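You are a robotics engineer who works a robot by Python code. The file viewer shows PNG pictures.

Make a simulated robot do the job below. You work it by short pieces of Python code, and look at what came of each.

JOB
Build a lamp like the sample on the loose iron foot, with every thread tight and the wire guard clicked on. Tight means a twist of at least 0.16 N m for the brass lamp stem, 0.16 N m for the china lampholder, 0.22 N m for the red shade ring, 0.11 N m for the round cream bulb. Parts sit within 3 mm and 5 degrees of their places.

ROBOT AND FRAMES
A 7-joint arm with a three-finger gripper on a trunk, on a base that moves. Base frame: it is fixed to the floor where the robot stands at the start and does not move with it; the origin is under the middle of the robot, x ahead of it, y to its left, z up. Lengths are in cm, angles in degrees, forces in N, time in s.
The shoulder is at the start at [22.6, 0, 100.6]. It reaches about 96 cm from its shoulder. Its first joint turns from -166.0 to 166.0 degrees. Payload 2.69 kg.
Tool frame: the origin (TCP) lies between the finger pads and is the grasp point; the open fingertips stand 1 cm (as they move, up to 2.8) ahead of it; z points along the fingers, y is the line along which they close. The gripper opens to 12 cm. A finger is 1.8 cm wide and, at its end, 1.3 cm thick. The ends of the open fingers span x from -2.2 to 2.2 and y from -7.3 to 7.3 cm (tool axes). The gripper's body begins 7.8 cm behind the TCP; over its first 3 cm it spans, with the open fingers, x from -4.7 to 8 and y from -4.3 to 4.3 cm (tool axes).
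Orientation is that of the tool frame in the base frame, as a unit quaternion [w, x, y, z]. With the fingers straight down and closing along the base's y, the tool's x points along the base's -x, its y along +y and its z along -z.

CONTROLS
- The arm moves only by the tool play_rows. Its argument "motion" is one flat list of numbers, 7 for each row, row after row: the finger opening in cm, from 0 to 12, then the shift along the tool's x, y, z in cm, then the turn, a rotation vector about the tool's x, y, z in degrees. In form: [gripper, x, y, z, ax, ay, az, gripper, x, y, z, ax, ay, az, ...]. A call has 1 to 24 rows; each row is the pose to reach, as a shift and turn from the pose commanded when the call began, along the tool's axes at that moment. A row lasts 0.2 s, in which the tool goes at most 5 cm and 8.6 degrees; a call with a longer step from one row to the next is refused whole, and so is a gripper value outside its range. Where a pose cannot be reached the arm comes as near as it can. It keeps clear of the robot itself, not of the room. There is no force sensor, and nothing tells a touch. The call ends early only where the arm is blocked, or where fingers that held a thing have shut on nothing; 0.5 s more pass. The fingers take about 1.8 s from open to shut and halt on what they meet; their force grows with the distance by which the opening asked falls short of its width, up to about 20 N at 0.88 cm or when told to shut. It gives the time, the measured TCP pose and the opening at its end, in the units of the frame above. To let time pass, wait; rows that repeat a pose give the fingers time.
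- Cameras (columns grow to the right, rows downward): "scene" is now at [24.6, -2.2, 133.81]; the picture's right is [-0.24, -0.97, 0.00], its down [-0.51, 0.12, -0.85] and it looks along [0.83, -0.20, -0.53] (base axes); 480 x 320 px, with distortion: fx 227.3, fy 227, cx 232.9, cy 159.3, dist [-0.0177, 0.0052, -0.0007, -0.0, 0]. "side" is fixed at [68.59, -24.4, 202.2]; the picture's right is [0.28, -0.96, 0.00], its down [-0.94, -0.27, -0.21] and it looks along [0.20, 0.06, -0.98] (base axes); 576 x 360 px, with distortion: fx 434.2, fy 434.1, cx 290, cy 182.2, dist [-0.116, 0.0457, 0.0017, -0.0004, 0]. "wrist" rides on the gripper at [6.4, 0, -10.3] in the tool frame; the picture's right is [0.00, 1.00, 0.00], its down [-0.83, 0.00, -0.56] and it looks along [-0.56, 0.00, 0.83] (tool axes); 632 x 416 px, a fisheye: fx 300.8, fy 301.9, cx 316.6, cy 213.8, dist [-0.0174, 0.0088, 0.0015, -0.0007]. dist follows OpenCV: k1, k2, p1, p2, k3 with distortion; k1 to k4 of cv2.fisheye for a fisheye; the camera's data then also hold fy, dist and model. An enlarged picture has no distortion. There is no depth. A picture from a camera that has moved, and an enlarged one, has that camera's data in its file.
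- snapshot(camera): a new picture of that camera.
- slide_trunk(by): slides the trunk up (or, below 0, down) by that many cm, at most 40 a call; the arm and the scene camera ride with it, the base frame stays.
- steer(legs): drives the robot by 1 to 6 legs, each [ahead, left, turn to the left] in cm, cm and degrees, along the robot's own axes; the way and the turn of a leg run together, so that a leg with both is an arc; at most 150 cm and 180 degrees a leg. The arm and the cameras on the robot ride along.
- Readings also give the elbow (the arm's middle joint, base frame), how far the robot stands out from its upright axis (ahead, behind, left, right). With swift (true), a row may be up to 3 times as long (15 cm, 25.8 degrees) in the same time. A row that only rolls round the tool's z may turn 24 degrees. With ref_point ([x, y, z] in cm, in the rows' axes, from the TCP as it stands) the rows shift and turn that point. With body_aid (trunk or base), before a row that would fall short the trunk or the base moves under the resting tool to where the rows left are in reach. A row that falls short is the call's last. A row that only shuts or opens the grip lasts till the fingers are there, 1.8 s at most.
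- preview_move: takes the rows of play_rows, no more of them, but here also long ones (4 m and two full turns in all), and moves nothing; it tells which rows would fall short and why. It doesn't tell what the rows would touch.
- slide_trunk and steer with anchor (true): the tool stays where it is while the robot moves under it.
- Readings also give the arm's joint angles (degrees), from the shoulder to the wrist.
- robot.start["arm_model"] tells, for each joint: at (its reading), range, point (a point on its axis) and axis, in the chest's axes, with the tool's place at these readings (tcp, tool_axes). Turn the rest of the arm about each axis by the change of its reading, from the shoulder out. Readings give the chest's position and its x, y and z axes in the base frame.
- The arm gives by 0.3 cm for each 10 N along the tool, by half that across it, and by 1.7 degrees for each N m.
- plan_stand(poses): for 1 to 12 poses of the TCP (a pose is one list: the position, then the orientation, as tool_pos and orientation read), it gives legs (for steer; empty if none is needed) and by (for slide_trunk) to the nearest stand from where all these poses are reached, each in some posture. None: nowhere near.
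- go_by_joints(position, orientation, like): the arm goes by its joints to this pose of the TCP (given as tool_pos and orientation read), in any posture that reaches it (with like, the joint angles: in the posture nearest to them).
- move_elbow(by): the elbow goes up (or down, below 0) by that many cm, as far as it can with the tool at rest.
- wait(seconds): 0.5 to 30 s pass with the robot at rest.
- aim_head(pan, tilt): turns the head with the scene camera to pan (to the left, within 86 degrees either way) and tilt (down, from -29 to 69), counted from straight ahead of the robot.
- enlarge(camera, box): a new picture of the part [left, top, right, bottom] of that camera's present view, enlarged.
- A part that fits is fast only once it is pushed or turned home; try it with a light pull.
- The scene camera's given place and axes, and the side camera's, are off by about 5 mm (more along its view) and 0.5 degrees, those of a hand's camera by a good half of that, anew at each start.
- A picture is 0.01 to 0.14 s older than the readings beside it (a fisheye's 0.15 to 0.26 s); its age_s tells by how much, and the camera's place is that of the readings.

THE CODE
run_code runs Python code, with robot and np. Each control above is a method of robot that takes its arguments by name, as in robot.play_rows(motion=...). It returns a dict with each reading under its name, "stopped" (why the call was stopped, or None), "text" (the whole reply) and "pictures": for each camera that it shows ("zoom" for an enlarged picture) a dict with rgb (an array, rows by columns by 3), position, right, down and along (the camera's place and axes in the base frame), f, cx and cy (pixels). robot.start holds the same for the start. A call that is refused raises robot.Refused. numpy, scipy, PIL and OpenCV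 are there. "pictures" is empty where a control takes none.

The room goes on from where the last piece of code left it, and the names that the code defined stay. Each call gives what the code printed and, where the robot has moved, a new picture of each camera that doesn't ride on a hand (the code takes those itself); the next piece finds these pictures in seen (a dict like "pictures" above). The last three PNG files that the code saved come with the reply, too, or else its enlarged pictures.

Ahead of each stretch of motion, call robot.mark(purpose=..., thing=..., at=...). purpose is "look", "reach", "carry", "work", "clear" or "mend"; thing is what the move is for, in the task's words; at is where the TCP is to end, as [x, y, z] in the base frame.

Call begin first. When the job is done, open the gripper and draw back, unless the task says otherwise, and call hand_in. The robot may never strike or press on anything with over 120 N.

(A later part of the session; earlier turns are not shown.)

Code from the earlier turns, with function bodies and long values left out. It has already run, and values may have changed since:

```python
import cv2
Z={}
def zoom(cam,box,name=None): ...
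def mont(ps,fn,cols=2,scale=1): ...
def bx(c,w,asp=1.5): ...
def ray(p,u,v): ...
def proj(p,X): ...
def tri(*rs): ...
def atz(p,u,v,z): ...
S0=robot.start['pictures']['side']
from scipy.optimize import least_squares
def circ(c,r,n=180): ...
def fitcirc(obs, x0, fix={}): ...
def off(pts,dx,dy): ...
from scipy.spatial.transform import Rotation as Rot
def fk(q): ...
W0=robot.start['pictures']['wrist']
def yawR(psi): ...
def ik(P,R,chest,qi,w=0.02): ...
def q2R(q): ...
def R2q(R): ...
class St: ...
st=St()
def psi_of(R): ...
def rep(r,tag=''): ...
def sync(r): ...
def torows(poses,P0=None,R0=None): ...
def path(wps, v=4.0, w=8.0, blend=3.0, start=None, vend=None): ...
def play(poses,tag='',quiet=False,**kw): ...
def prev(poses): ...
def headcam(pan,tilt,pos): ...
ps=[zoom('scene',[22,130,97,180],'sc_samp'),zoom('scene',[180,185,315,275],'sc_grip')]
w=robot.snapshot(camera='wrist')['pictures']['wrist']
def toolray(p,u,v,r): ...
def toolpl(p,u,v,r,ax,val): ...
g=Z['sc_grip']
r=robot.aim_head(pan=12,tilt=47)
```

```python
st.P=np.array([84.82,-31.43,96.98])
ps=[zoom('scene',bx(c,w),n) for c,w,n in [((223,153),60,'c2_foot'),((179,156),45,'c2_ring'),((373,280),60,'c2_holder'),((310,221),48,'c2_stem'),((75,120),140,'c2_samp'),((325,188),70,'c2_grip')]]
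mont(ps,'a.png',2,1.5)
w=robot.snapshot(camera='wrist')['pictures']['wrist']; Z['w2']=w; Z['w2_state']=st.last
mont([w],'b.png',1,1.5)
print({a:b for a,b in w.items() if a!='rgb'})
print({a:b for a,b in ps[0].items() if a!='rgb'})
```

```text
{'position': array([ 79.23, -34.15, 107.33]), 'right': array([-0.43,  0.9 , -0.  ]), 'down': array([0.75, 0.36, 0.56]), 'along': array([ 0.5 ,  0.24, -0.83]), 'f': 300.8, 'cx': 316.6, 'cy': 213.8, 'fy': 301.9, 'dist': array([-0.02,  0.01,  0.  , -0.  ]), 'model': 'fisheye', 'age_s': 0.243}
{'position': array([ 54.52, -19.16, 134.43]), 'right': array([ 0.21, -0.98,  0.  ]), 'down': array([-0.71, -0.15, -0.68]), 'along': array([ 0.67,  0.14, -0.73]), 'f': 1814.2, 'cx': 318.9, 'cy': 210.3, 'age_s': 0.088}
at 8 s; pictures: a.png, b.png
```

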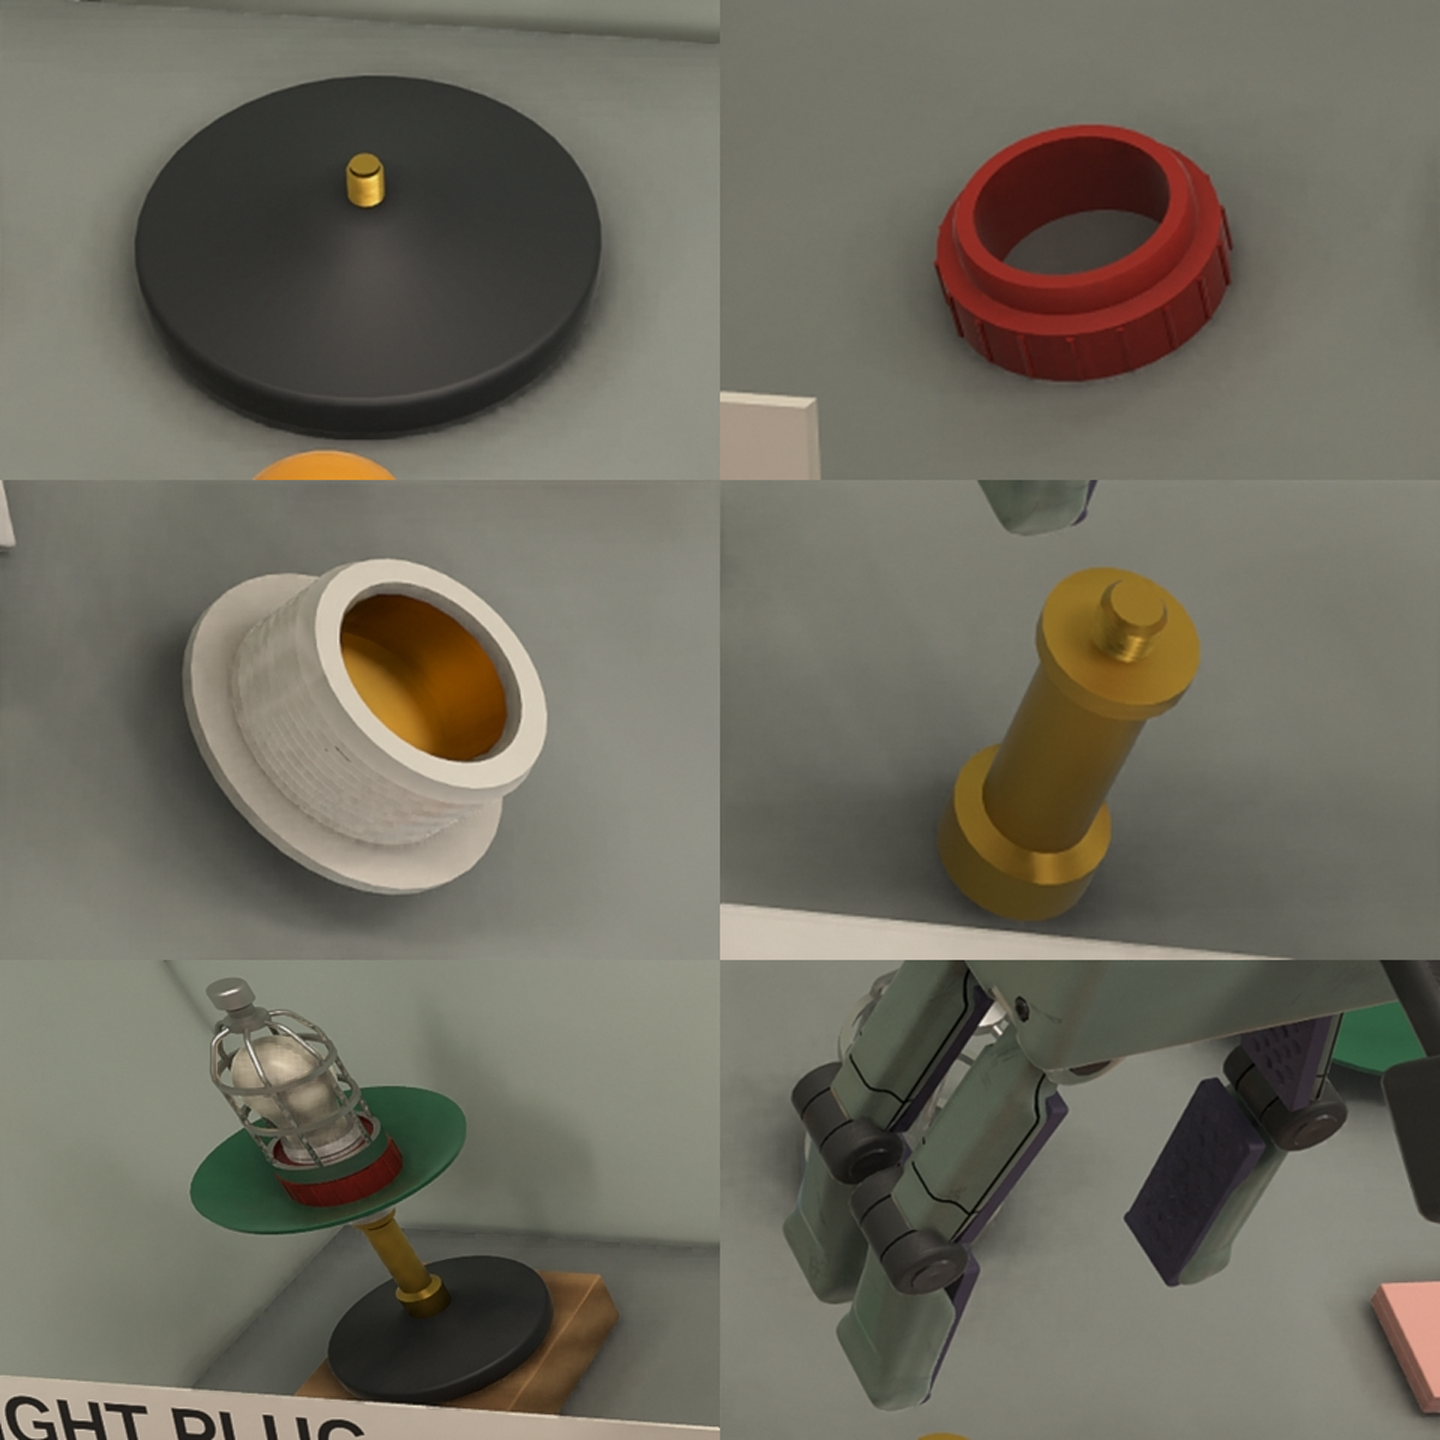

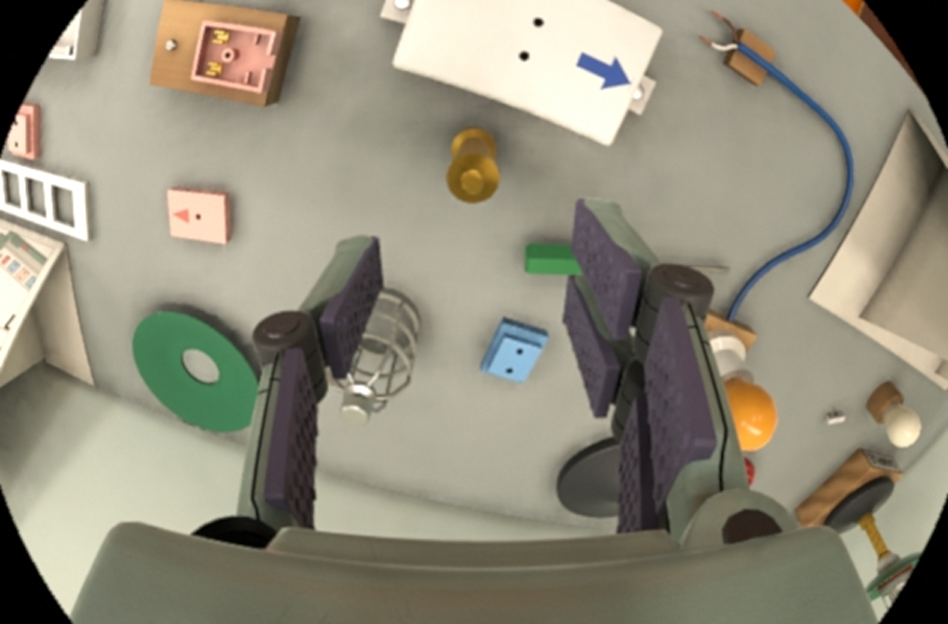

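```python
np.set_printoptions(precision=3,suppress=True)
C2=seen['scene']
w=Z['w2']
LM={}
LM['boxA']=tri(ray(w,538/1.5,22/1.5),ray(S0,325,254))[0]
LM['boxB']=tri(ray(w,524/1.5,56/1.5),ray(S0,326,247))[0]
LM['pink']=tri(ray(w,198/1.5,216/1.5),ray(S0,395,204))[0]
LM['blueA']=tri(ray(w,520/1.5,351/1.5),ray(C2,274,185.5))[0]
LM['blueB']=tri(ray(w,509/1.5,370/1.5),ray(C2,274,180.5))[0]
LM['boxA']=tri(ray(w,538/1.5,22/1.5),ray(C2,311,254.5))[0]
LM['boxB']=tri(ray(w,524/1.5,56/1.5),ray(C2,309,246.5))[0]
LM['pink']=tri(ray(w,198/1.5,216/1.5),ray(C2,364,201))[0]
print(LM)
def zoomat(cam,X,wd,base=None,name=None):
    if base is None: base=robot.snapshot(camera=cam)['pictures'][cam]
    u,v=proj(base,np.array(X,float))[0]; H,W=base['rgb'].shape[:2]
    h=wd*H/W; u=np.clip(u,wd/2,W-wd/2); v=np.clip(v,h/2,H-h/2)
    return zoom(cam,[float(u-wd/2),float(v-h/2),float(u+wd/2),float(v+h/2)],name)
ps=[]
for cam,base,wd in [('wrist',w,90),('scene',C2,50),('side',S0,60)]:
    for n,X in [('box',(LM['boxA']+LM['boxB'])/2),('pink',LM['pink']),('blue',(LM['blueA']+LM['blueB'])/2)]:
        ps.append(zoomat(cam,X,wd,base,cam+'2_'+n))
mont(ps,'a.png',3,0.7)
ps=[zoomat('wrist',X,wd,w,'w2_'+n) for n,X,wd in [('stem',[84.8,-31.7,85],100),('guard',[99.1,-32.3,85],150),('bulb',[84.6,23,83],100),('shade',[111.4,-46.5,80],150)]]
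mont(ps,'b.png',2)
print({a:b for a,b in ps[0].items() if a!='rgb'},ps[0]['rgb'].shape)
```

```text
{'boxA': array([ 76.3 , -32.12,  83.74]), 'boxB': array([ 78.25, -31.85,  83.24]), 'pink': array([ 95.28, -47.45,  81.4 ]), 'blueA': array([ 95.97, -22.5 ,  80.89]), 'blueB': array([ 97.93, -22.35,  80.81])}
{'position': array([ 79.23, -34.15, 107.33]), 'right': array([-0.431,  0.902, -0.003]), 'down': array([0.749, 0.36 , 0.556]), 'along': array([ 0.502,  0.238, -0.831]), 'f': 1757.2, 'cx': 327.2, 'cy': 918.0, 'age_s': 0.243} (632, 632, 3)
at 8 s; pictures: a.png, b.png
```

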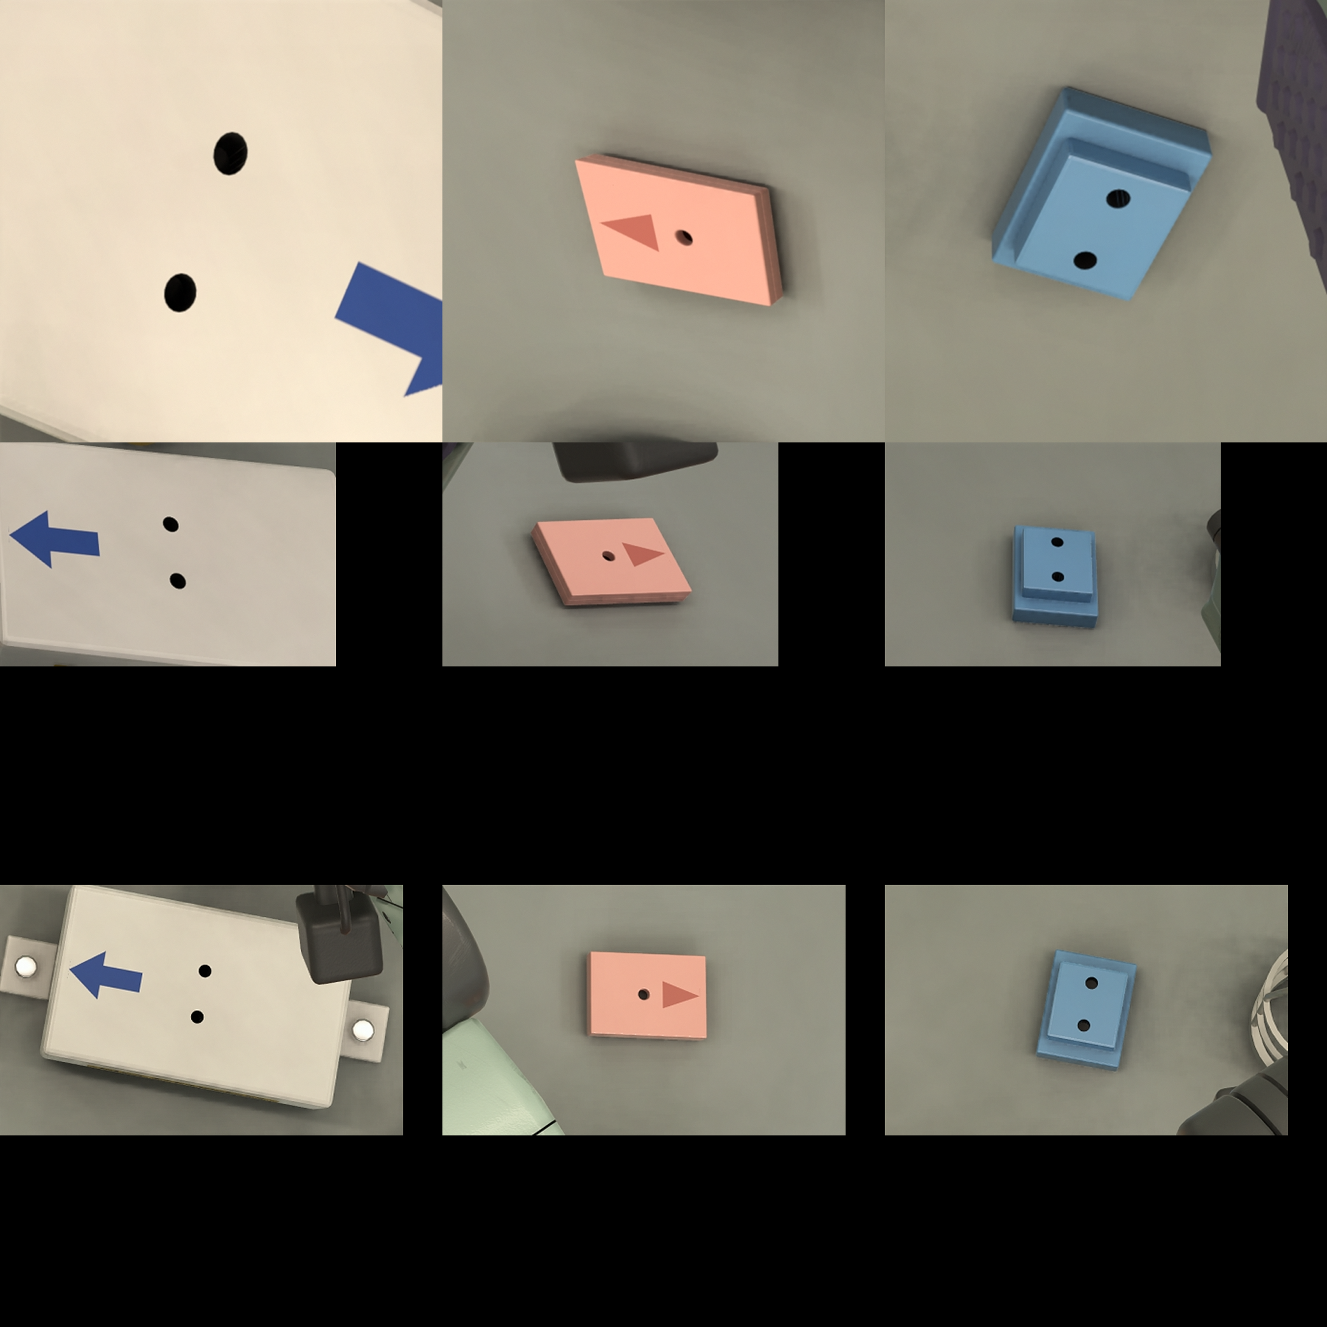

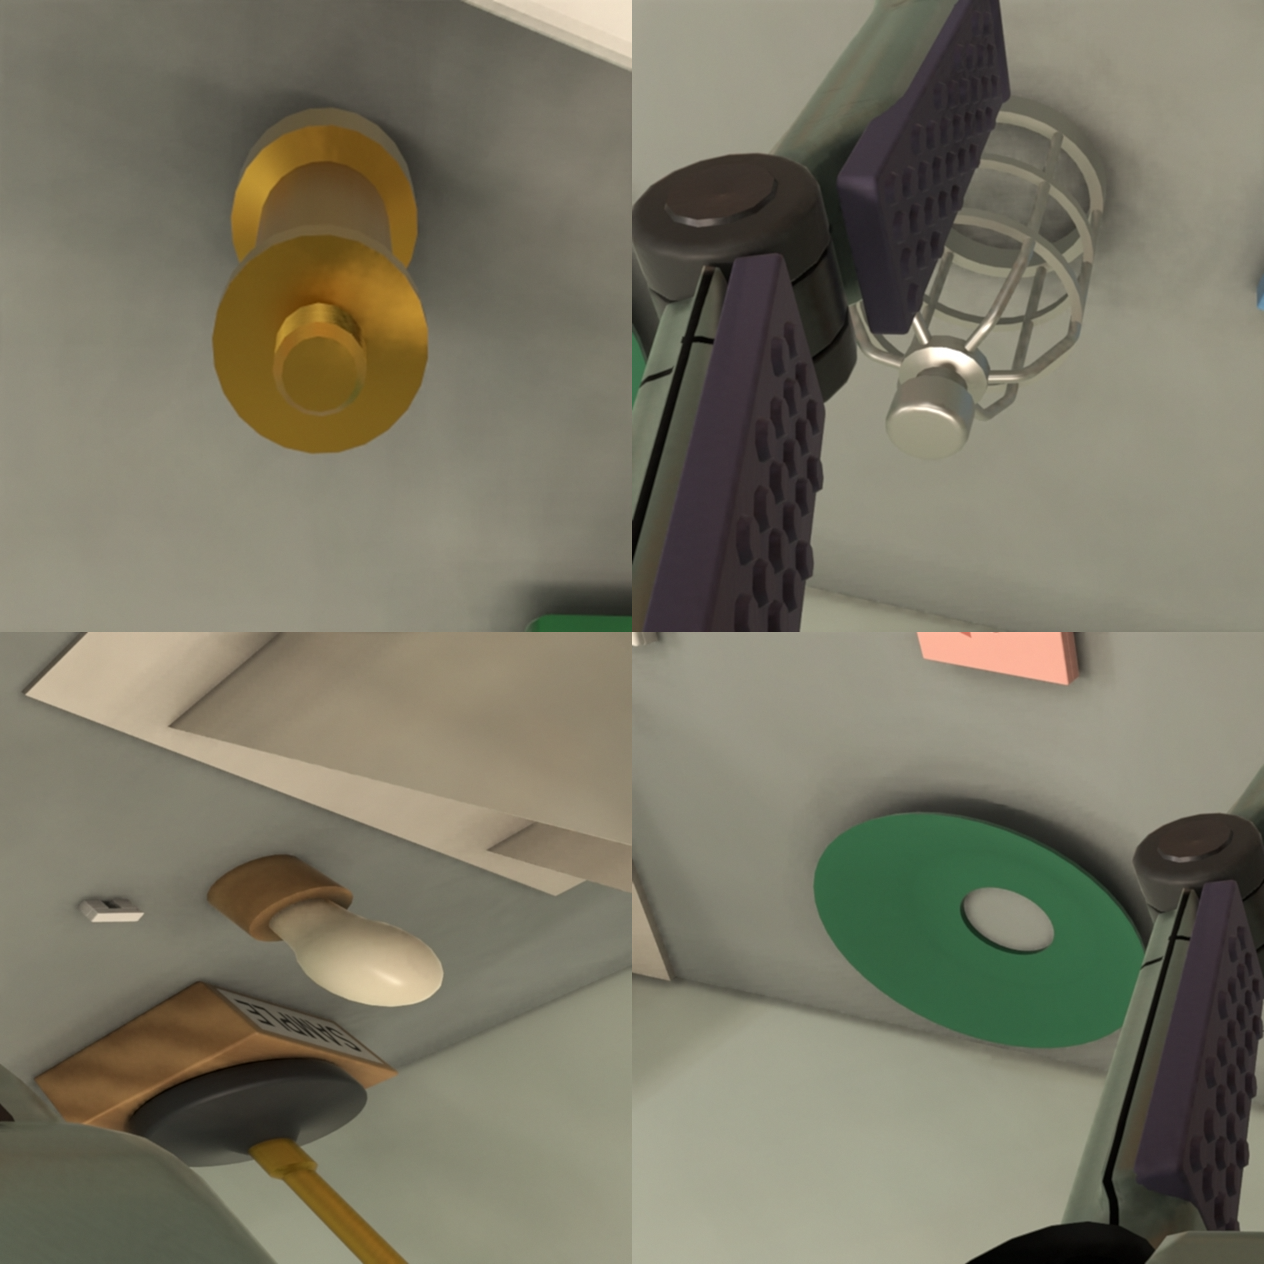

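```python
def blob(p,u,v,rad=30):
    g=p['rgb'].astype(float).mean(2); u0,v0=int(u),int(v)
    a,b=max(v0-rad,0),max(u0-rad,0); s=g[a:v0+rad,b:u0+rad]
    bg=np.median(s); m=(s<(bg*0.72+s.min()*0.28)).astype(np.uint8)
    n,lab,stt,cen=cv2.connectedComponentsWithStats(m)
    k=1+np.argmin([np.hypot(c[0]+b-u,c[1]+a-v) for c in cen[1:]])
    return cen[k][0]+b,cen[k][1]+a
OBS=[]
def ob(name,cam,view,p,u,v,sig=1.0): OBS.append((name,cam,view,p,u,v,sig))
T=632
def mo(u,v,c,r_): return u/0.7-c*T,v/0.7-r_*T
for cam,view,r_,pts in [('wrist','w2',0,[(230,153),(180,292),(684,237),(1118,199),(1085,260)]),('scene','c2',1,[(177,581),(170,524),(608,556),(1058,576),(1057,542)]),('side','s',2,[(197,1017),(205,971),(644,994),(1084,1025),(1091,983)])]:
    for (n,k,c),uv in zip([('boxA','box',0),('boxB','box',0),('pink','pink',1),('blueA','blue',2),('blueB','blue',2)],pts):
        p=Z[cam+'2_'+k]; u,v=mo(*uv,c,r_); b=blob(p,u,v,45 if (cam=='wrist' and k=='box') else 26 if cam=='wrist' else 16)
        ob(n,cam,view,p,*b)
p=Z['sc_stem']
ob('boxA','scene','c0',p,*blob(p,799-480,287,14)); ob('boxB','scene','c0',p,*blob(p,776-480,259,14)); ob('pink','scene','c0',p,*blob(p,910-480,49,8))
p=Z['sc_guard']; ob('blueA','scene','c0',p,*blob(p,14,281,9))
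ob('guardtop','scene','c0',p,169,103,1.5); ob('guardtop','side','s',Z['s_guard'],311,137,1.5); ob('guardtop','wrist','w2',Z['w2_guard'],927-632,433,2)
ob('stemtop','scene','c0',Z['sc_stem'],243,99,1.5); ob('stemtop','side','s',Z['s_stem'],286,171); ob('stemtop','wrist','w2',Z['w2_stem'],320,374); ob('stemtop','scene','c2',Z['c2_stem'],(1137-720)/1.5,(603-480)/1.5)
ob('stud','scene','c0',Z['sc_foot'],185,88,1.5); ob('stud','side','s',Z['s_foot'],285,155); ob('stud','scene','c2',Z['c2_foot'],365/1.5,163.5/1.5)
ob('holdertop','scene','c0',Z['sc_holder'],254,118,1.5); ob('holdertop','side','s',Z['s_holder'],304,182.5); ob('holdertop','scene','c2',Z['c2_holder'],430/1.5,(673-480)/1.5,2)
ob('sampknob','scene','c1',Z['sc_samp'],256/1.5,55/1.5,1.5); ob('sampknob','side','s',Z['s_samp'],151,58,1.5); ob('sampknob','scene','c2',Z['c2_samp'],227/1.5,(986-960)/1.5,1.)
ob('ringtop','side','s',Z['s_ring'],286,167.5); ob('ringtop','scene','c2',Z['c2_ring'],(1072-720)/1.5,205/1.5,1.5)
w1=Z['w1']
ob('boxA','wrist','w1',w1,120/1.5,340/1.5,.7); ob('boxB','wrist','w1',w1,121/1.5,356/1.5,.7); ob('holdertop','wrist','w1',w1,11/1.5,275/1.5,1.2)
KNOWN={}
CAL={c:np.zeros(6) for c in ['side','scene','wrist']}
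def camax(p):
    M=np.stack([p['right'],p['down'],p['along']],1); U,_,V=np.linalg.svd(M); return U@V
def cal(p,cam,extra=None):
    e=CAL[cam]+(0 if extra is None else extra); M=camax(p); M2=M@Rot.from_rotvec(np.radians(e[3:])).as_matrix()
    return dict(p,position=np.array(p['position'])+M@e[:3],right=M2[:,0],down=M2[:,1],along=M2[:,2])
PT={};VW={}
def bundle(verbose=True):
    names=sorted({o[0] for o in OBS}); views=sorted({o[2] for o in OBS}); cams=['side','scene','wrist']
    X0=[tri(*[ray(o[3],o[4],o[5]) for o in OBS if o[0]==n])[0] if n not in KNOWN else KNOWN[n][0] for n in names]
    pre=[]
    for n,c,v,p,u,vv,s in OBS:
        o,d=ray(dict(p,right=[1,0,0],down=[0,1,0],along=[0,0,1]),u,vv)
        pre.append((names.index(n),cams.index(c),views.index(v),o,camax(p),d,max(s/p['f'],2e-4)))
    sig=np.array([[.4,.4,.8,.35,.35,.35],[.4,.4,.8,.35,.35,.35],[.22,.22,.4,.2,.2,.2]])
    I=np.array([q[:3] for q in pre]); O=np.array([q[3] for q in pre]); M=np.array([q[4] for q in pre]); D=np.array([q[5] for q in pre]); S=np.array([q[6] for q in pre])
    def res(x):
        C=x[:18].reshape(3,6); V=x[18:18+6*len(views)].reshape(-1,6); X=x[18+6*len(views):].reshape(-1,3)
        e=C[I[:,1]]+V[I[:,2]]
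        L=np.einsum('nij,ni->nj',M,X[I[:,0]]-O)-e[:,:3]
        L=Rot.from_rotvec(-np.radians(e[:,3:])).apply(L); L/=np.linalg.norm(L,axis=1)[:,None]
        out=[((L-D)/S[:,None]).ravel(),(C/sig).ravel(),(V/np.array([.07,.07,.07,.07,.07,.07])).ravel()]
        for n,(K,s) in KNOWN.items(): out.append((X[names.index(n)]-K)/s)
        out.append([(X[names.index('boxA'),2]-X[names.index('boxB'),2])/.01,(X[names.index('blueA'),2]-X[names.index('blueB'),2])/.01])
        return np.concatenate(out)
    s=least_squares(res,np.r_[np.zeros(18+6*len(views)),np.ravel(X0)],loss='soft_l1',f_scale=2)
    cov=np.sqrt(np.diag(np.linalg.inv(s.jac.T@s.jac))); x=s.x
    for i,c in enumerate(cams): CAL[c]=x[6*i:6*i+6]; print(c,CAL[c],'+-',cov[6*i:6*i+6])
    for i,v in enumerate(views):
        VW[v]=x[18+6*i:24+6*i]
        if verbose: print(v,VW[v])
    k=18+6*len(views)
    for i,n in enumerate(names): PT[n]=x[k+3*i:k+3*i+3]; print(n,PT[n],'+-',cov[k+3*i:k+3*i+3])
    rr=np.linalg.norm(s.fun[:3*len(OBS)].reshape(-1,3),axis=1); print('rms',np.sqrt((rr**2).mean()),[(o[0],o[2],round(float(a),1)) for o,a in zip(OBS,rr) if a>2])
bundle()
```

```text
side [ 0.019  0.102 -0.364 -0.234  0.054 -0.16 ] +- [0.313 0.319 0.484 0.172 0.17  0.158]
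scene [ 0.214 -0.381 -0.257  0.033 -0.034  0.45 ] +- [0.199 0.245 0.31  0.159 0.143 0.179]
wrist [ 0.076 -0.087  0.198  0.001 -0.095 -0.209] +- [0.186 0.186 0.269 0.148 0.138 0.148]
c0 [-0.003  0.    -0.     0.001 -0.01   0.02 ]
c1 [-0.001  0.005 -0.    -0.006 -0.001 -0.005]
c2 [ 0.01  -0.015 -0.002  0.006  0.01  -0.   ]
s [ 0.001  0.003 -0.003 -0.009  0.002 -0.006]
w1 [ 0.003  0.026 -0.005 -0.014 -0.001 -0.011]
w2 [ 0.004 -0.035  0.011  0.014 -0.011 -0.012]
blueA [ 95.529 -22.838  81.742] +- [0.217 0.205 0.293]
blueB [ 97.419 -22.659  81.742] +- [0.221 0.207 0.293]
boxA [ 76.348 -32.242  84.207] +- [0.201 0.203 0.271]
boxB [ 78.231 -32.058  84.208] +- [0.2   0.203 0.271]
guardtop [ 98.51  -32.473  89.859] +- [0.228 0.211 0.295]
holdertop [ 74.183 -45.157  85.405] +- [0.212 0.227 0.292]
pink [ 95.51  -47.763  81.183] +- [0.239 0.245 0.321]
ringtop [101.682   8.898  82.227] +- [0.245 0.243 0.349]
sampknob [ 97.593  37.026 107.822] +- [0.25  0.302 0.355]
stemtop [ 84.295 -31.842  88.409] +- [0.199 0.201 0.274]
stud [106.06   -5.157  84.042] +- [0.246 0.217 0.314]
rms 0.4455285698546855 []
at 8 s; pictures: none, as the robot has not moved
```

```python
def C(n):
    cam='wrist' if n.startswith('w') else 'side' if n.startswith('s_') or n.startswith('side') else 'scene'
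    v={'sc':'c0','s':'s'}.get(n.split('_')[0],n.split('_')[0])
    return cal(Z[n],cam,VW.get(v))
def sc(pts,dx=0,dy=0,s=1.5): return [((u-dx)/s,(v-dy)/s) for u,v in pts]
x,y,z=PT['stemtop']
print('collar top',fitcirc([(C('w2_stem'),[(213,343),(428,343),(321,235),(322,453)]),(C('c2_stem'),sc([(1041,620),(1200,652),(1108,567),(1135,706)],720,480))],[x,y,z-1,1.3]))
print('collar bot',fitcirc([(C('c2_stem'),sc([(1036,640),(1125,720),(1065,695)],720,480))],[x,y,z-1,1.3],{0:x,1:y}))
print('base bot',fitcirc([(C('w2_stem'),[(325,108)]),(C('c2_stem'),sc([(1025,920),(937,835),(965,893)],720,480))],[x,y,80,1.3],{0:x,1:y}))
print('base top',fitcirc([(C('w2_stem'),[(325,126),(232,218),(417,218)]),(C('c2_stem'),sc([(1040,885),(954,805),(1111,830)],720,480))],[x,y,80,1.3]))
x,y,z=PT['stud']
print('stud base',fitcirc([(C('c2_foot'),sc([(366,207),(348,196),(384,196)]))],[x,y,z-1,.5],{0:x,1:y,3:.5}))
print('foot edge',fitcirc([(C('c2_foot'),sc([(136,235),(602,228),(370,75),(365,400)])),(C('s_foot'),off([(709,534),(1021,534),(865,386),(865,683)],576,358))],[x,y,81,6.5]))
print('foot bot',fitcirc([(C('c2_foot'),sc([(365,438)]))],[x,y,80,6.4],{0:x,1:y,3:6.4}))
x,y,z=PT['ringtop']
print('ring top',fitcirc([(C('c2_ring'),sc([(954,222),(1189,190),(1090,124),(1055,289)],720)),(C('s_ring'),off([(213,886),(359,880),(288,813),(284,954)],0,716))],[x,y,z,2.4]))
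print('ring hole',fitcirc([(C('c2_ring'),sc([(973,220),(1170,192),(1088,137),(1058,274)],720)),(C('s_ring'),off([(226,886),(347,880),(288,825),(284,941)],0,716))],[x,y,z,2.4]))
print('ring shoulder',fitcirc([(C('c2_ring'),sc([(938,250),(1220,215),(1060,334)],720))],[x,y,z,2.8],{0:x,1:y}))
print('ring bottom',fitcirc([(C('c2_ring'),sc([(1065,380),(1228,270)],720))],[x,y,z,2.8],{0:x,1:y}))
x,y,z=PT['holdertop']
print('holder top',fitcirc([(C('s_holder'),off([(243,541),(365,541),(304,478),(304,603)],0,358)),(C('sc_holder2'),off([(770,441),(907,468),(820,413),(860,497)],576,358)),(C('c2_holder'),sc([(315,628),(546,715),(385,558),(475,789)],0,480))],[74,-45,85,2]))
print('holder hole',fitcirc([(C('s_holder'),off([(257,541),(351,541),(304,492),(304,588)],0,358)),(C('c2_holder'),sc([(340,638),(521,705),(398,582),(465,763)],0,480))],[74,-45,85,2]))
print('holder flange',fitcirc([(C('s_holder'),off([(200,540),(368,540),(284,455),(284,625)],0,358)),(C('sc_holder2'),off([(720,527),(911,563),(840,604)],576,358)),(C('c2_holder'),sc([(189,665),(280,573),(410,889),(502,800)],0,480))],[74,-45,82,2.6]))
print('holder flange bot',fitcirc([(C('sc_holder2'),off([(835,618)],576,358))],[x,y,82,2.6],{0:x,1:y,3:2.6}))
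print('holder bot',fitcirc([(C('sc_holder2'),off([(815,633),(775,620),(855,624)],576,358))],[x,y,80,1.6],{0:x,1:y}))
print('shade rim',fitcirc([(C('s_shade'),[(127,172),(444,186),(278,26),(292,333)]),(C('sc_shade'),off([(96,493),(377,514),(220,434),(250,572)],0,358)),(C('w2_shade'),off([(814,885),(920,812),(1040,1047)],632,632))],[108,-48,81,6.6]))
print('shade hole',fitcirc([(C('s_shade'),[(231,186),(323,188),(276,142),(278,232)]),(C('sc_shade'),off([(191,523),(273,527),(230,505),(235,546)],0,358)),(C('w2_shade'),off([(961,910),(1054,932),(992,888),(1025,954)],632,632))],[108,-48,79,2]))
ps=[zoom('wrist',[180,140,300,260],'w2_f1'),zoom('wrist',[330,120,490,290],'w2_f2')]
mont(ps,'a.png',2,1.2)
```

```text
collar top (array([ 84.308, -31.845,  87.395,   1.2  ]), 0.009408034665868514)
collar bot (array([ 84.295, -31.842,  86.869,   1.159]), 0.0012184306811550262)
base bot (array([ 84.295, -31.842,  80.067,   1.272]), 0.005723864814988902)
base top (array([ 84.309, -31.849,  81.423,   1.291]), 0.014635111759263315)
stud base (array([106.06 ,  -5.157,  82.891,   0.5  ]), 0.006166436615217599)
foot edge (array([106.058,  -5.178,  81.602,   6.426]), 0.037847386311101266)
foot bot (array([106.06 ,  -5.157,  80.134,   6.4  ]), 3.9221976473667786e-11)
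ring top (array([101.697,   8.906,  82.216,   2.398]), 0.02916095963117725)
ring hole (array([101.706,   8.904,  82.222,   1.993]), 0.019245097457847568)
ring shoulder (array([101.682,   8.898,  81.451,   2.867]), 0.004968557450068548)
ring bottom (array([101.682,   8.898,  80.028,   2.829]), 5.163874270870633e-12)
holder top (array([ 74.188, -45.141,  85.451,   1.83 ]), 0.019897387456954147)
holder hole (array([ 74.201, -45.158,  85.395,   1.427]), 0.0050923323392634365)
holder flange (array([ 74.18 , -45.104,  82.246,   2.595]), 0.02061467026259675)
holder flange bot (array([ 74.183, -45.157,  81.743,   2.6  ]), 2.9759929068008746e-16)
holder bot (array([ 74.183, -45.157,  80.378,   1.725]), 0.016951350124205646)
shade rim (array([110.759, -46.621,  81.827,   6.877]), 0.04062091109110172)
shade hole (array([110.781, -46.615,  80.357,   2.022]), 0.020121849171672243)
at 8 s; pictures: a.png
```

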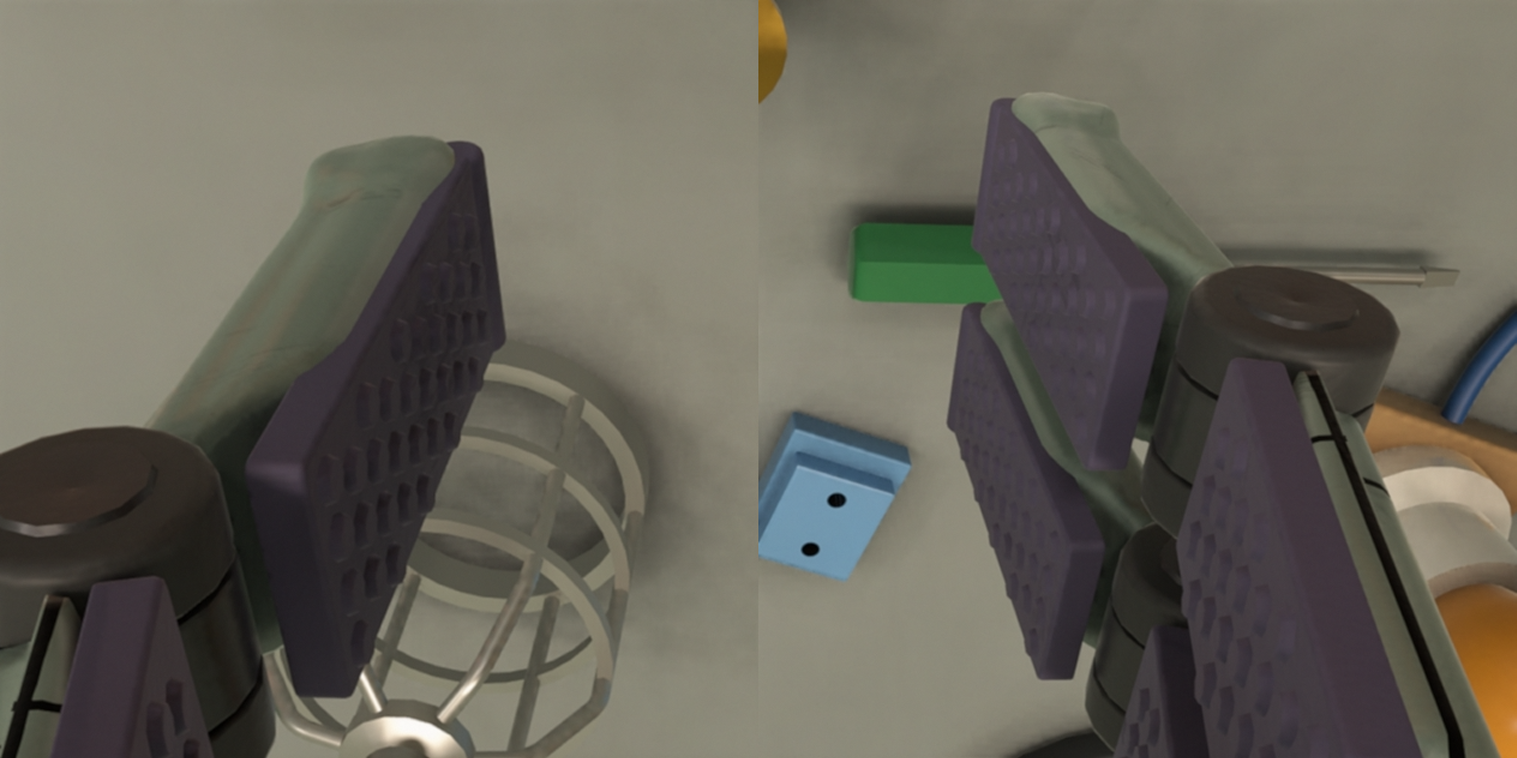

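```python
def toolframe(p):
    # nominal tool pose from an (uncalibrated) wrist picture
    a=np.radians(33.8); Mt=np.array([[0,1,0],[-np.cos(a),0,-np.sin(a)],[-np.sin(a),0,np.cos(a)]]).T
    R=camax(p)@Mt.T; return np.array(p['position'])-R@np.array([6.4,0,-10.3]),R
for p,r in [(W0,robot.start),(Z['w1'],Z['grip_state']),(Z['w2'],Z['w2_state'])]:
    R=q2R(r['orientation']); print(R.T@(p['position']-np.array(r['tool_pos'])),(R.T@camax(p)).T.ravel())
r=Z['w2_state']
f1=C('w2_f1'); f2=C('w2_f2')
for n,p,uv,dx,yv in [('s tip+',f1,(483,147),0,-2.98),('s tip-',f1,(507,343),0,-2.98),('s root+',f1,(302,468),0,-2.98),('s root-',f1,(351,697),0,-2.98),
  ('d1 tip+',f2,(992,101),758.4,2.98),('d1 tip-',f2,(972,245),758.4,2.98),('d1 root+',f2,(1131,290),758.4,2.98),('d1 root-',f2,(1088,471),758.4,2.98),
  ('d2 tip+',f2,(963,306),758.4,2.98),('d2 tip-',f2,(947,427),758.4,2.98),('d2 root+',f2,(1068,543),758.4,2.98),('d2 root-',f2,(1039,679),758.4,2.98)]:
    print(n,toolpl(p,(uv[0]-dx)/1.2,uv[1]/1.2,r,1,yv))
g=C('c2_grip')
def tt(a,b):
    X,e=tri(a,b); return q2R(r['orientation']).T@(X-np.array(r['tool_pos'])),e
print('tip+',tt(ray(f1,483/1.2,147/1.2),ray(g,(1170-720)/1.5,(1286-960)/1.5)))
print('tip-',tt(ray(f1,507/1.2,343/1.2),ray(g,(1124-720)/1.5,(1218-960)/1.5)))
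print('root+',tt(ray(f1,302/1.2,468/1.2),ray(g,(1256-720)/1.5,(1148-960)/1.5)))
print('root-',tt(ray(f1,351/1.2,697/1.2),ray(g,(1205-720)/1.5,(1081-960)/1.5)))
```

```text
[  6.46   -0.123 -10.33 ] [ 0.006  1.    -0.001 -0.831  0.005 -0.556 -0.556  0.004  0.831]
[  6.369   0.061 -10.278] [ 0.005  1.    -0.    -0.832  0.004 -0.555 -0.555  0.003  0.832]
[  6.295  -0.073 -10.405] [ 0.006  1.     0.001 -0.83   0.006 -0.558 -0.558  0.003  0.83 ]
s tip+ [ 0.766 -2.98   2.604]
s tip- [-1.053 -2.98   2.618]
s root+ [ 1.095 -2.98  -2.51 ]
s root- [-0.577 -2.98  -2.487]
d1 tip+ [2.166 2.98  2.365]
d1 tip- [0.437 2.98  2.341]
d1 root+ [ 2.451  2.98  -2.705]
d1 root- [ 0.806  2.98  -2.686]
d2 tip+ [-0.39   2.98   2.357]
d2 tip- [-2.145  2.98   2.289]
d2 root+ [-0.007  2.98  -2.616]
d2 root- [-1.596  2.98  -2.669]
tip+ (array([ 0.876, -2.93 ,  2.377]), [0.02, 0.02])
tip- (array([-0.931, -2.94 ,  2.442]), [0.02, 0.02])
root+ (array([ 0.974, -3.051, -2.343]), [0.01, 0.01])
root- (array([-0.83 , -3.092, -2.207]), [0.0, 0.0])
at 8 s; pictures: none, as the robot has not moved
```

```python
def roll(P,psi0,dpsi,dz,g,step=22.):
    n=int(np.ceil(abs(dpsi)/step)); 
    return [(np.array(P)+[0,0,dz*(i+1)/n],yawR(psi0+dpsi*(i+1)/n),g) for i in range(n)]
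prev(roll(st.P,205,-320,0,6))
prev(roll(st.P,205,60,0,6))
pp=path([([106,-5.2,94],yawR(222),6)],v=10)
prev(pp+roll([106,-5.2,94],222,-330,0,6))
print(st.last['text'])
```

```text
every row is in reach
would fall short: row 2, 3 (row 2: joint 6, 7 at its end (1 is at the shoulder); short by 0.1 cm and 18.0 degrees; another posture of the arm reaches the last pose; with body_aid the robot looks for a place from which the rows are in reach)
every row is in reach
time_s: 7.9
tool_pos: [84.88, -31.43, 96.91]
orientation: [-0.001, -0.218, 0.976, -0.001]
opening: 5.96
joint angles: [84.7, 99.2, -64.4, 129.2, -66.2, 103.4, -155.8]
elbow: [60.05, -55.84, 110.53]
trunk travel left (down, up): [-61.3, 0.1]
robot x, y, heading: [31.14, -21.16, 0.1]
stands out: [59.2, 30.6, 30.6, 41.9]
chest position: [43.5, -20.89, 103.56]
chest axes: [[1.0, 0.0015, 0.0], [-0.0015, 1.0, 0.0], [0.0, 0.0, 1.0]]
head pan, tilt: [12.1, 46.9]
at 8 s; pictures: scene, side
```

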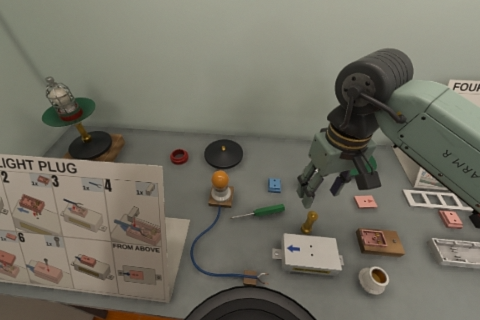

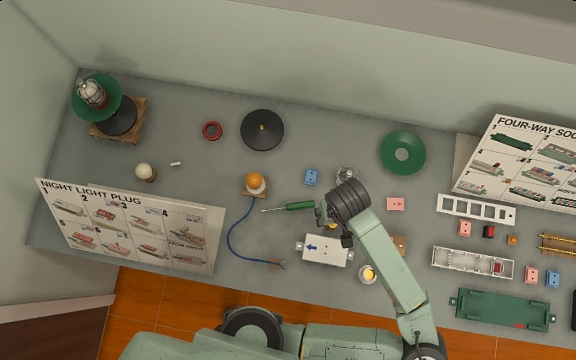

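```python
robot.mark(purpose='reach',thing='brass lamp stem',at=[84.3,-31.85,88.0])
r=play(path([([84.3,-31.85,93],yawR(205),4.5),([84.3,-31.85,88.0],None,3.8)],v=2.5))
w=robot.snapshot(camera='wrist')['pictures']['wrist']; Z['w3']=w; Z['w3_state']=r
def draw(p,circs,col=(255,0,255)):
    im=p['rgb'].copy()
    for c in circs:
        pts=c if np.ndim(c)==2 else circ(c[:3],c[3],90)
        for u,v in proj(p,pts):
            if 0<=u<im.shape[1]-1 and 0<=v<im.shape[0]-1: im[int(round(v)),int(round(u))]=col
    return im
zoomat('wrist',[84.3,-31.85,86],200,w,'w3_stem'); zoomat('scene',[84.3,-31.85,86],70,C2,'c2_x')
cs=[[84.305,-31.845,87.4,1.2],[84.305,-31.845,88.41,.4],[84.305,-31.845,80.07,1.3]]
zoomat('wrist',(PT['blueA']+PT['blueB'])/2,90,w,'w3_blue'); zoomat('wrist',PT['pink'],90,w,'w3_pink')
mont([draw(C('w3_stem'),cs),draw(C('c2_x'),cs),Z['w3_blue'],Z['w3_pink']],'a.png',2)
```

```text
t 9.3 P [ 84.35 -31.83  87.89] dP [ 0.05  0.02 -0.11] psi -154.82 dR [-0.161  0.199  0.182] open 3.95 q [87.1, 92.0, -76.3, 135.5, -78.7, 98.3, -155.7]
at 9 s; pictures: scene, side, a.png
```

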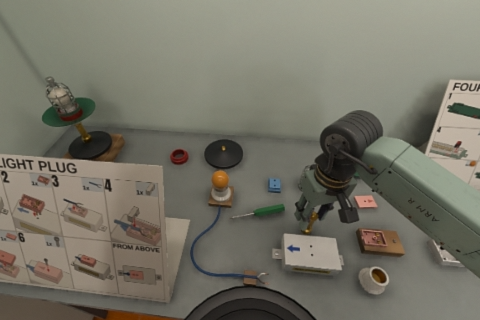

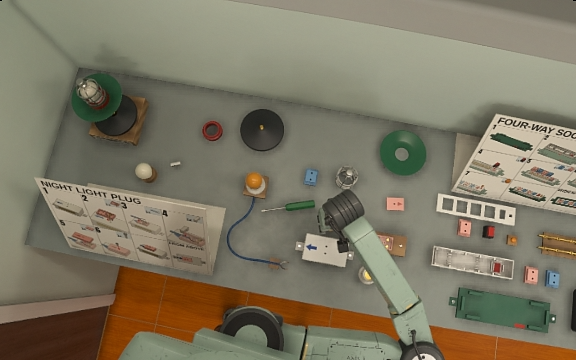

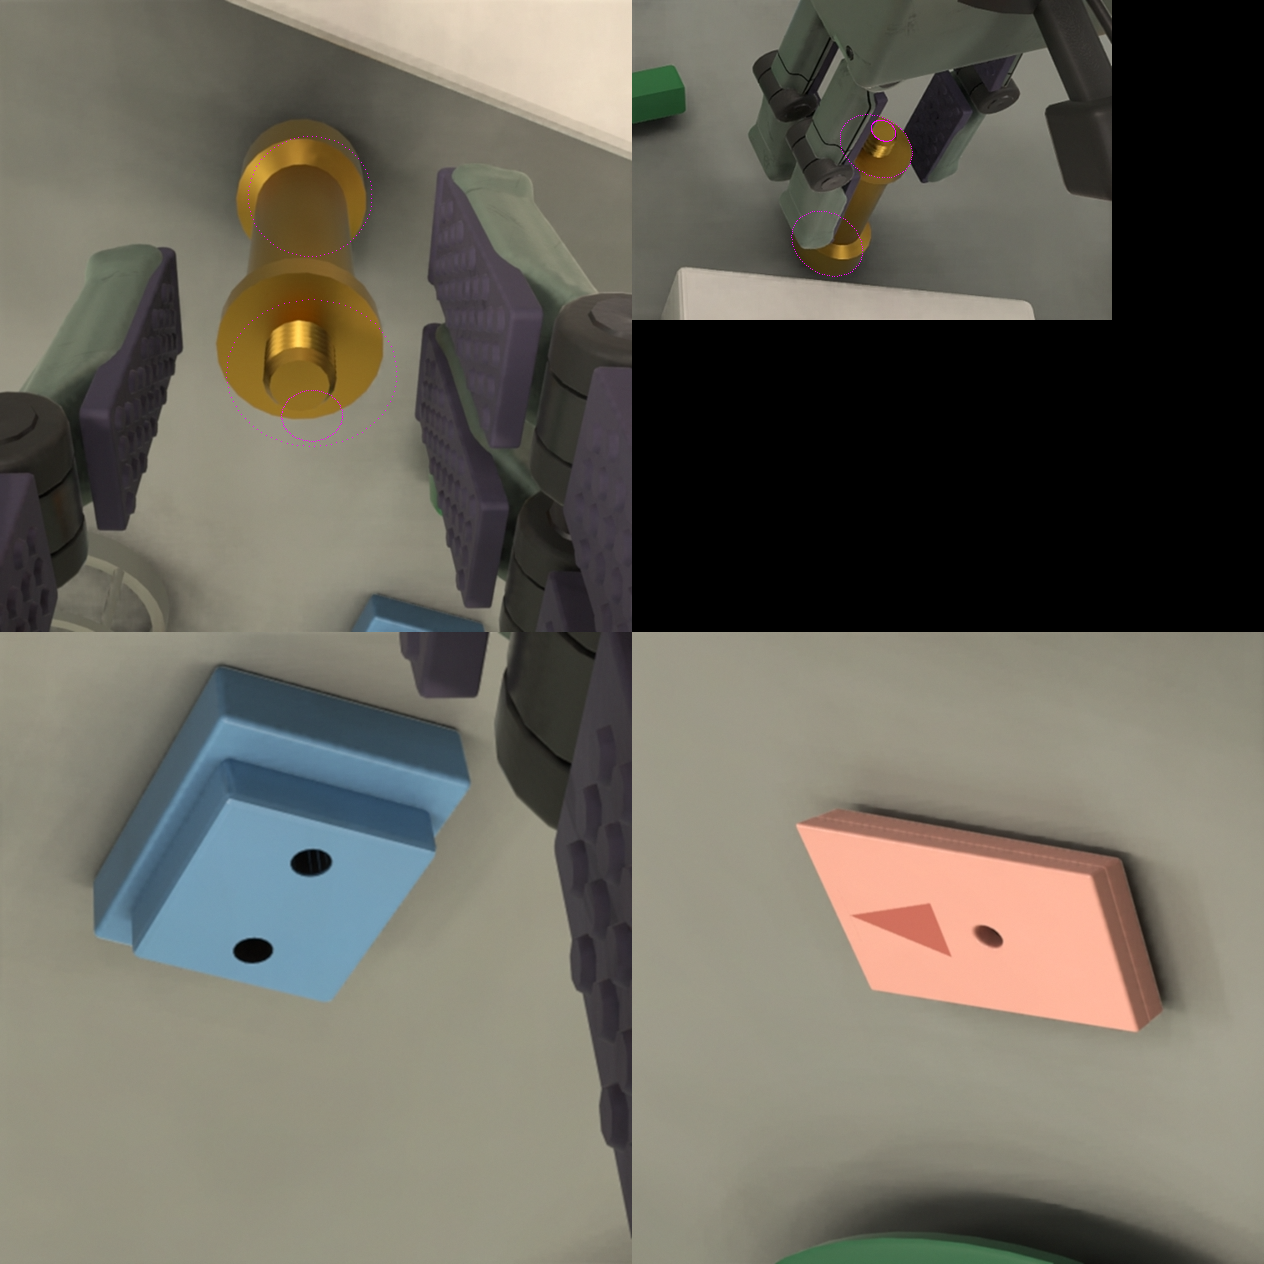

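```python
WPOS=np.array([6.39,-0.02,-10.32])
def WT(p):
    return cal(dict(p,position=WPOS,right=np.array([.0055,1,0]),down=np.array([-.831,.005,-.5563]),along=np.array([-.5563,.0033,.831])),'wrist')
def WB(p,P=None,R=None):
    P=st.P if P is None else P; R=q2R(st.last['orientation']) if R is None else R
    t=WT(p); return dict(t,position=P+R@t['position'],right=R@t['right'],down=R@t['down'],along=R@t['along'])
p=zoomat('wrist',[84.3,-31.85,86],200,w,'w3_stemb')
R=q2R(r['orientation'])
for k in ['w3','w3_stem','w3_stemb','w3_blue']: print(R.T@(Z[k]['position']-np.array(r['tool_pos'])),Z[k]['position'])
t=WT(Z['w3_stem'])
print('collar',fitcirc([(t,[(217,345),(383,345),(300,419),(300,274)])],[0,0,.6,1.2],{3:1.2}))
print('collar z.6',fitcirc([(t,[(217,345),(383,345),(300,419),(300,274)])],[0,0,.6,1.2],{2:.6}))
print('base',fitcirc([(t,[(237,198),(366,198),(301,138)])],[0,0,6.6,1.29],{3:1.29}))
print('base',fitcirc([(t,[(237,198),(366,198),(301,138)])],[0,0,6.6,1.29],{2:6.58}))
def pl(p,u,v,ax,val):
    o,d=ray(p,u,v); return o+d*(val-o[ax])/d[ax]
for uv,yv in [((176,250),-1.95),((183,350),-1.95),((437,171),1.95),((428,278),1.95),((422,326),1.95),((415,412),1.95)]: print(pl(t,*uv,1,yv))
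mont([Z['w3_stem'],p],'a.png',2)
print(robot.snapshot(camera='wrist')['text'])
```

```text
[  6.491  -0.207 -10.362] [ 78.6  -34.75  98.28]
[  6.491  -0.207 -10.362] [ 78.6  -34.75  98.28]
[  6.491  -0.207 -10.362] [ 78.6  -34.75  98.28]
[  6.491  -0.207 -10.362] [ 78.6  -34.75  98.28]
collar (array([0.093, 0.055, 1.012, 1.2  ]), 0.0012139687224118647)
collar z.6 (array([0.325, 0.055, 0.6  , 1.155]), 0.001168938770293453)
base (array([0.159, 0.06 , 6.882, 1.29 ]), 1.698368883248757e-10)
base (array([0.269, 0.06 , 6.58 , 1.267]), 2.9071009286244836e-13)
[ 0.736 -1.95   3.111]
[-1.064 -1.95   3.043]
[2.41  1.95  2.027]
[0.835 1.95  1.912]
[-0.039  1.95   2.049]
[-1.56   1.95   1.924]
taken
at 9 s; pictures: a.png
```

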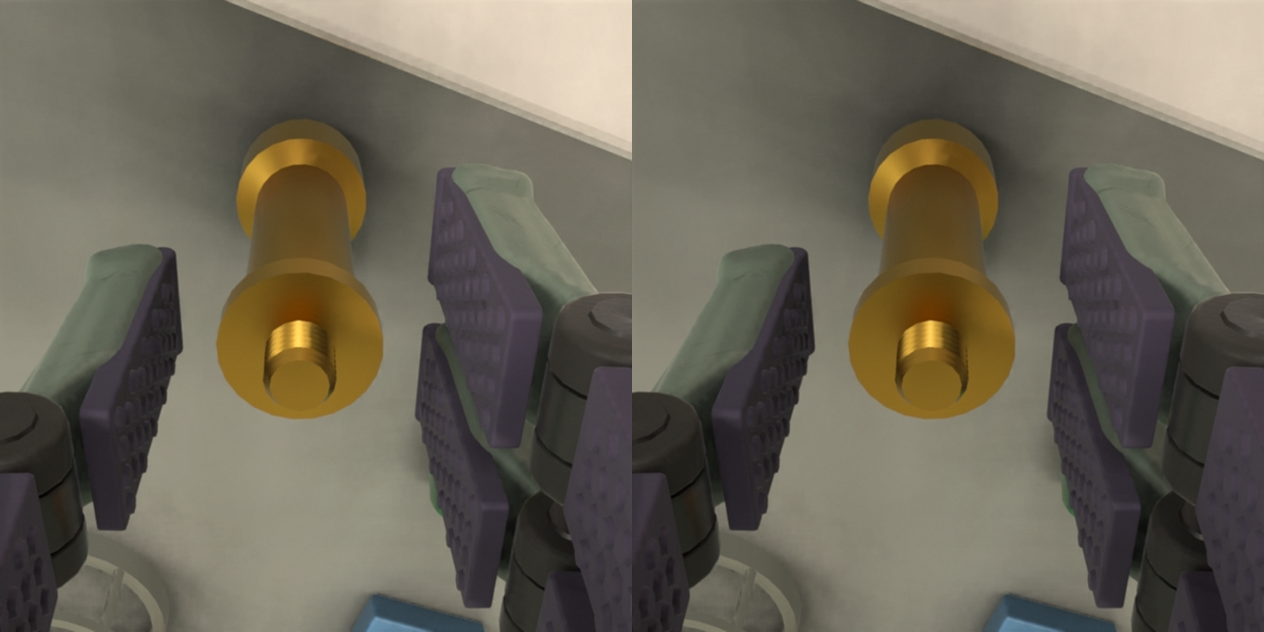

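```python
WPOS=np.array([6.39,-0.09,-10.32])
def grip(g,tag='grip'): return play([(st.P,st.R,g)],tag)
r=grip(0)
w=robot.snapshot(camera='wrist')['pictures']['wrist']; Z['w4']=w; Z['w4_state']=r
def wz(X,wd,name=None):
    # wrist zoom at a tool-frame point
    return zoomat('wrist',X,wd,WT(W0),name)
wz([0,0,2],200,'w4_stem')
zoomat('scene',[84.3,-31.85,86],70,C2,'c2_x')
cs=[[0,0,.6,1.2],[0,0,-.4,.4],[0,0,6.58,1.29]]
mont([draw(WT(Z['w4_stem']),cs),draw(C('c2_x'),[[84.305,-31.845,87.4,1.2],[84.305,-31.845,88.41,.4],[84.305,-31.845,80.07,1.3]])],'a.png',2)
```

```text
grip t 10.3 P [ 84.36 -31.83  87.9 ] dP [ 0.06  0.02 -0.1 ] psi -154.82 dR [-0.137  0.087  0.182] open 2.29 q [87.1, 92.0, -76.2, 135.5, -78.7, 98.3, -155.7]
at 10 s; pictures: scene, side, a.png
```

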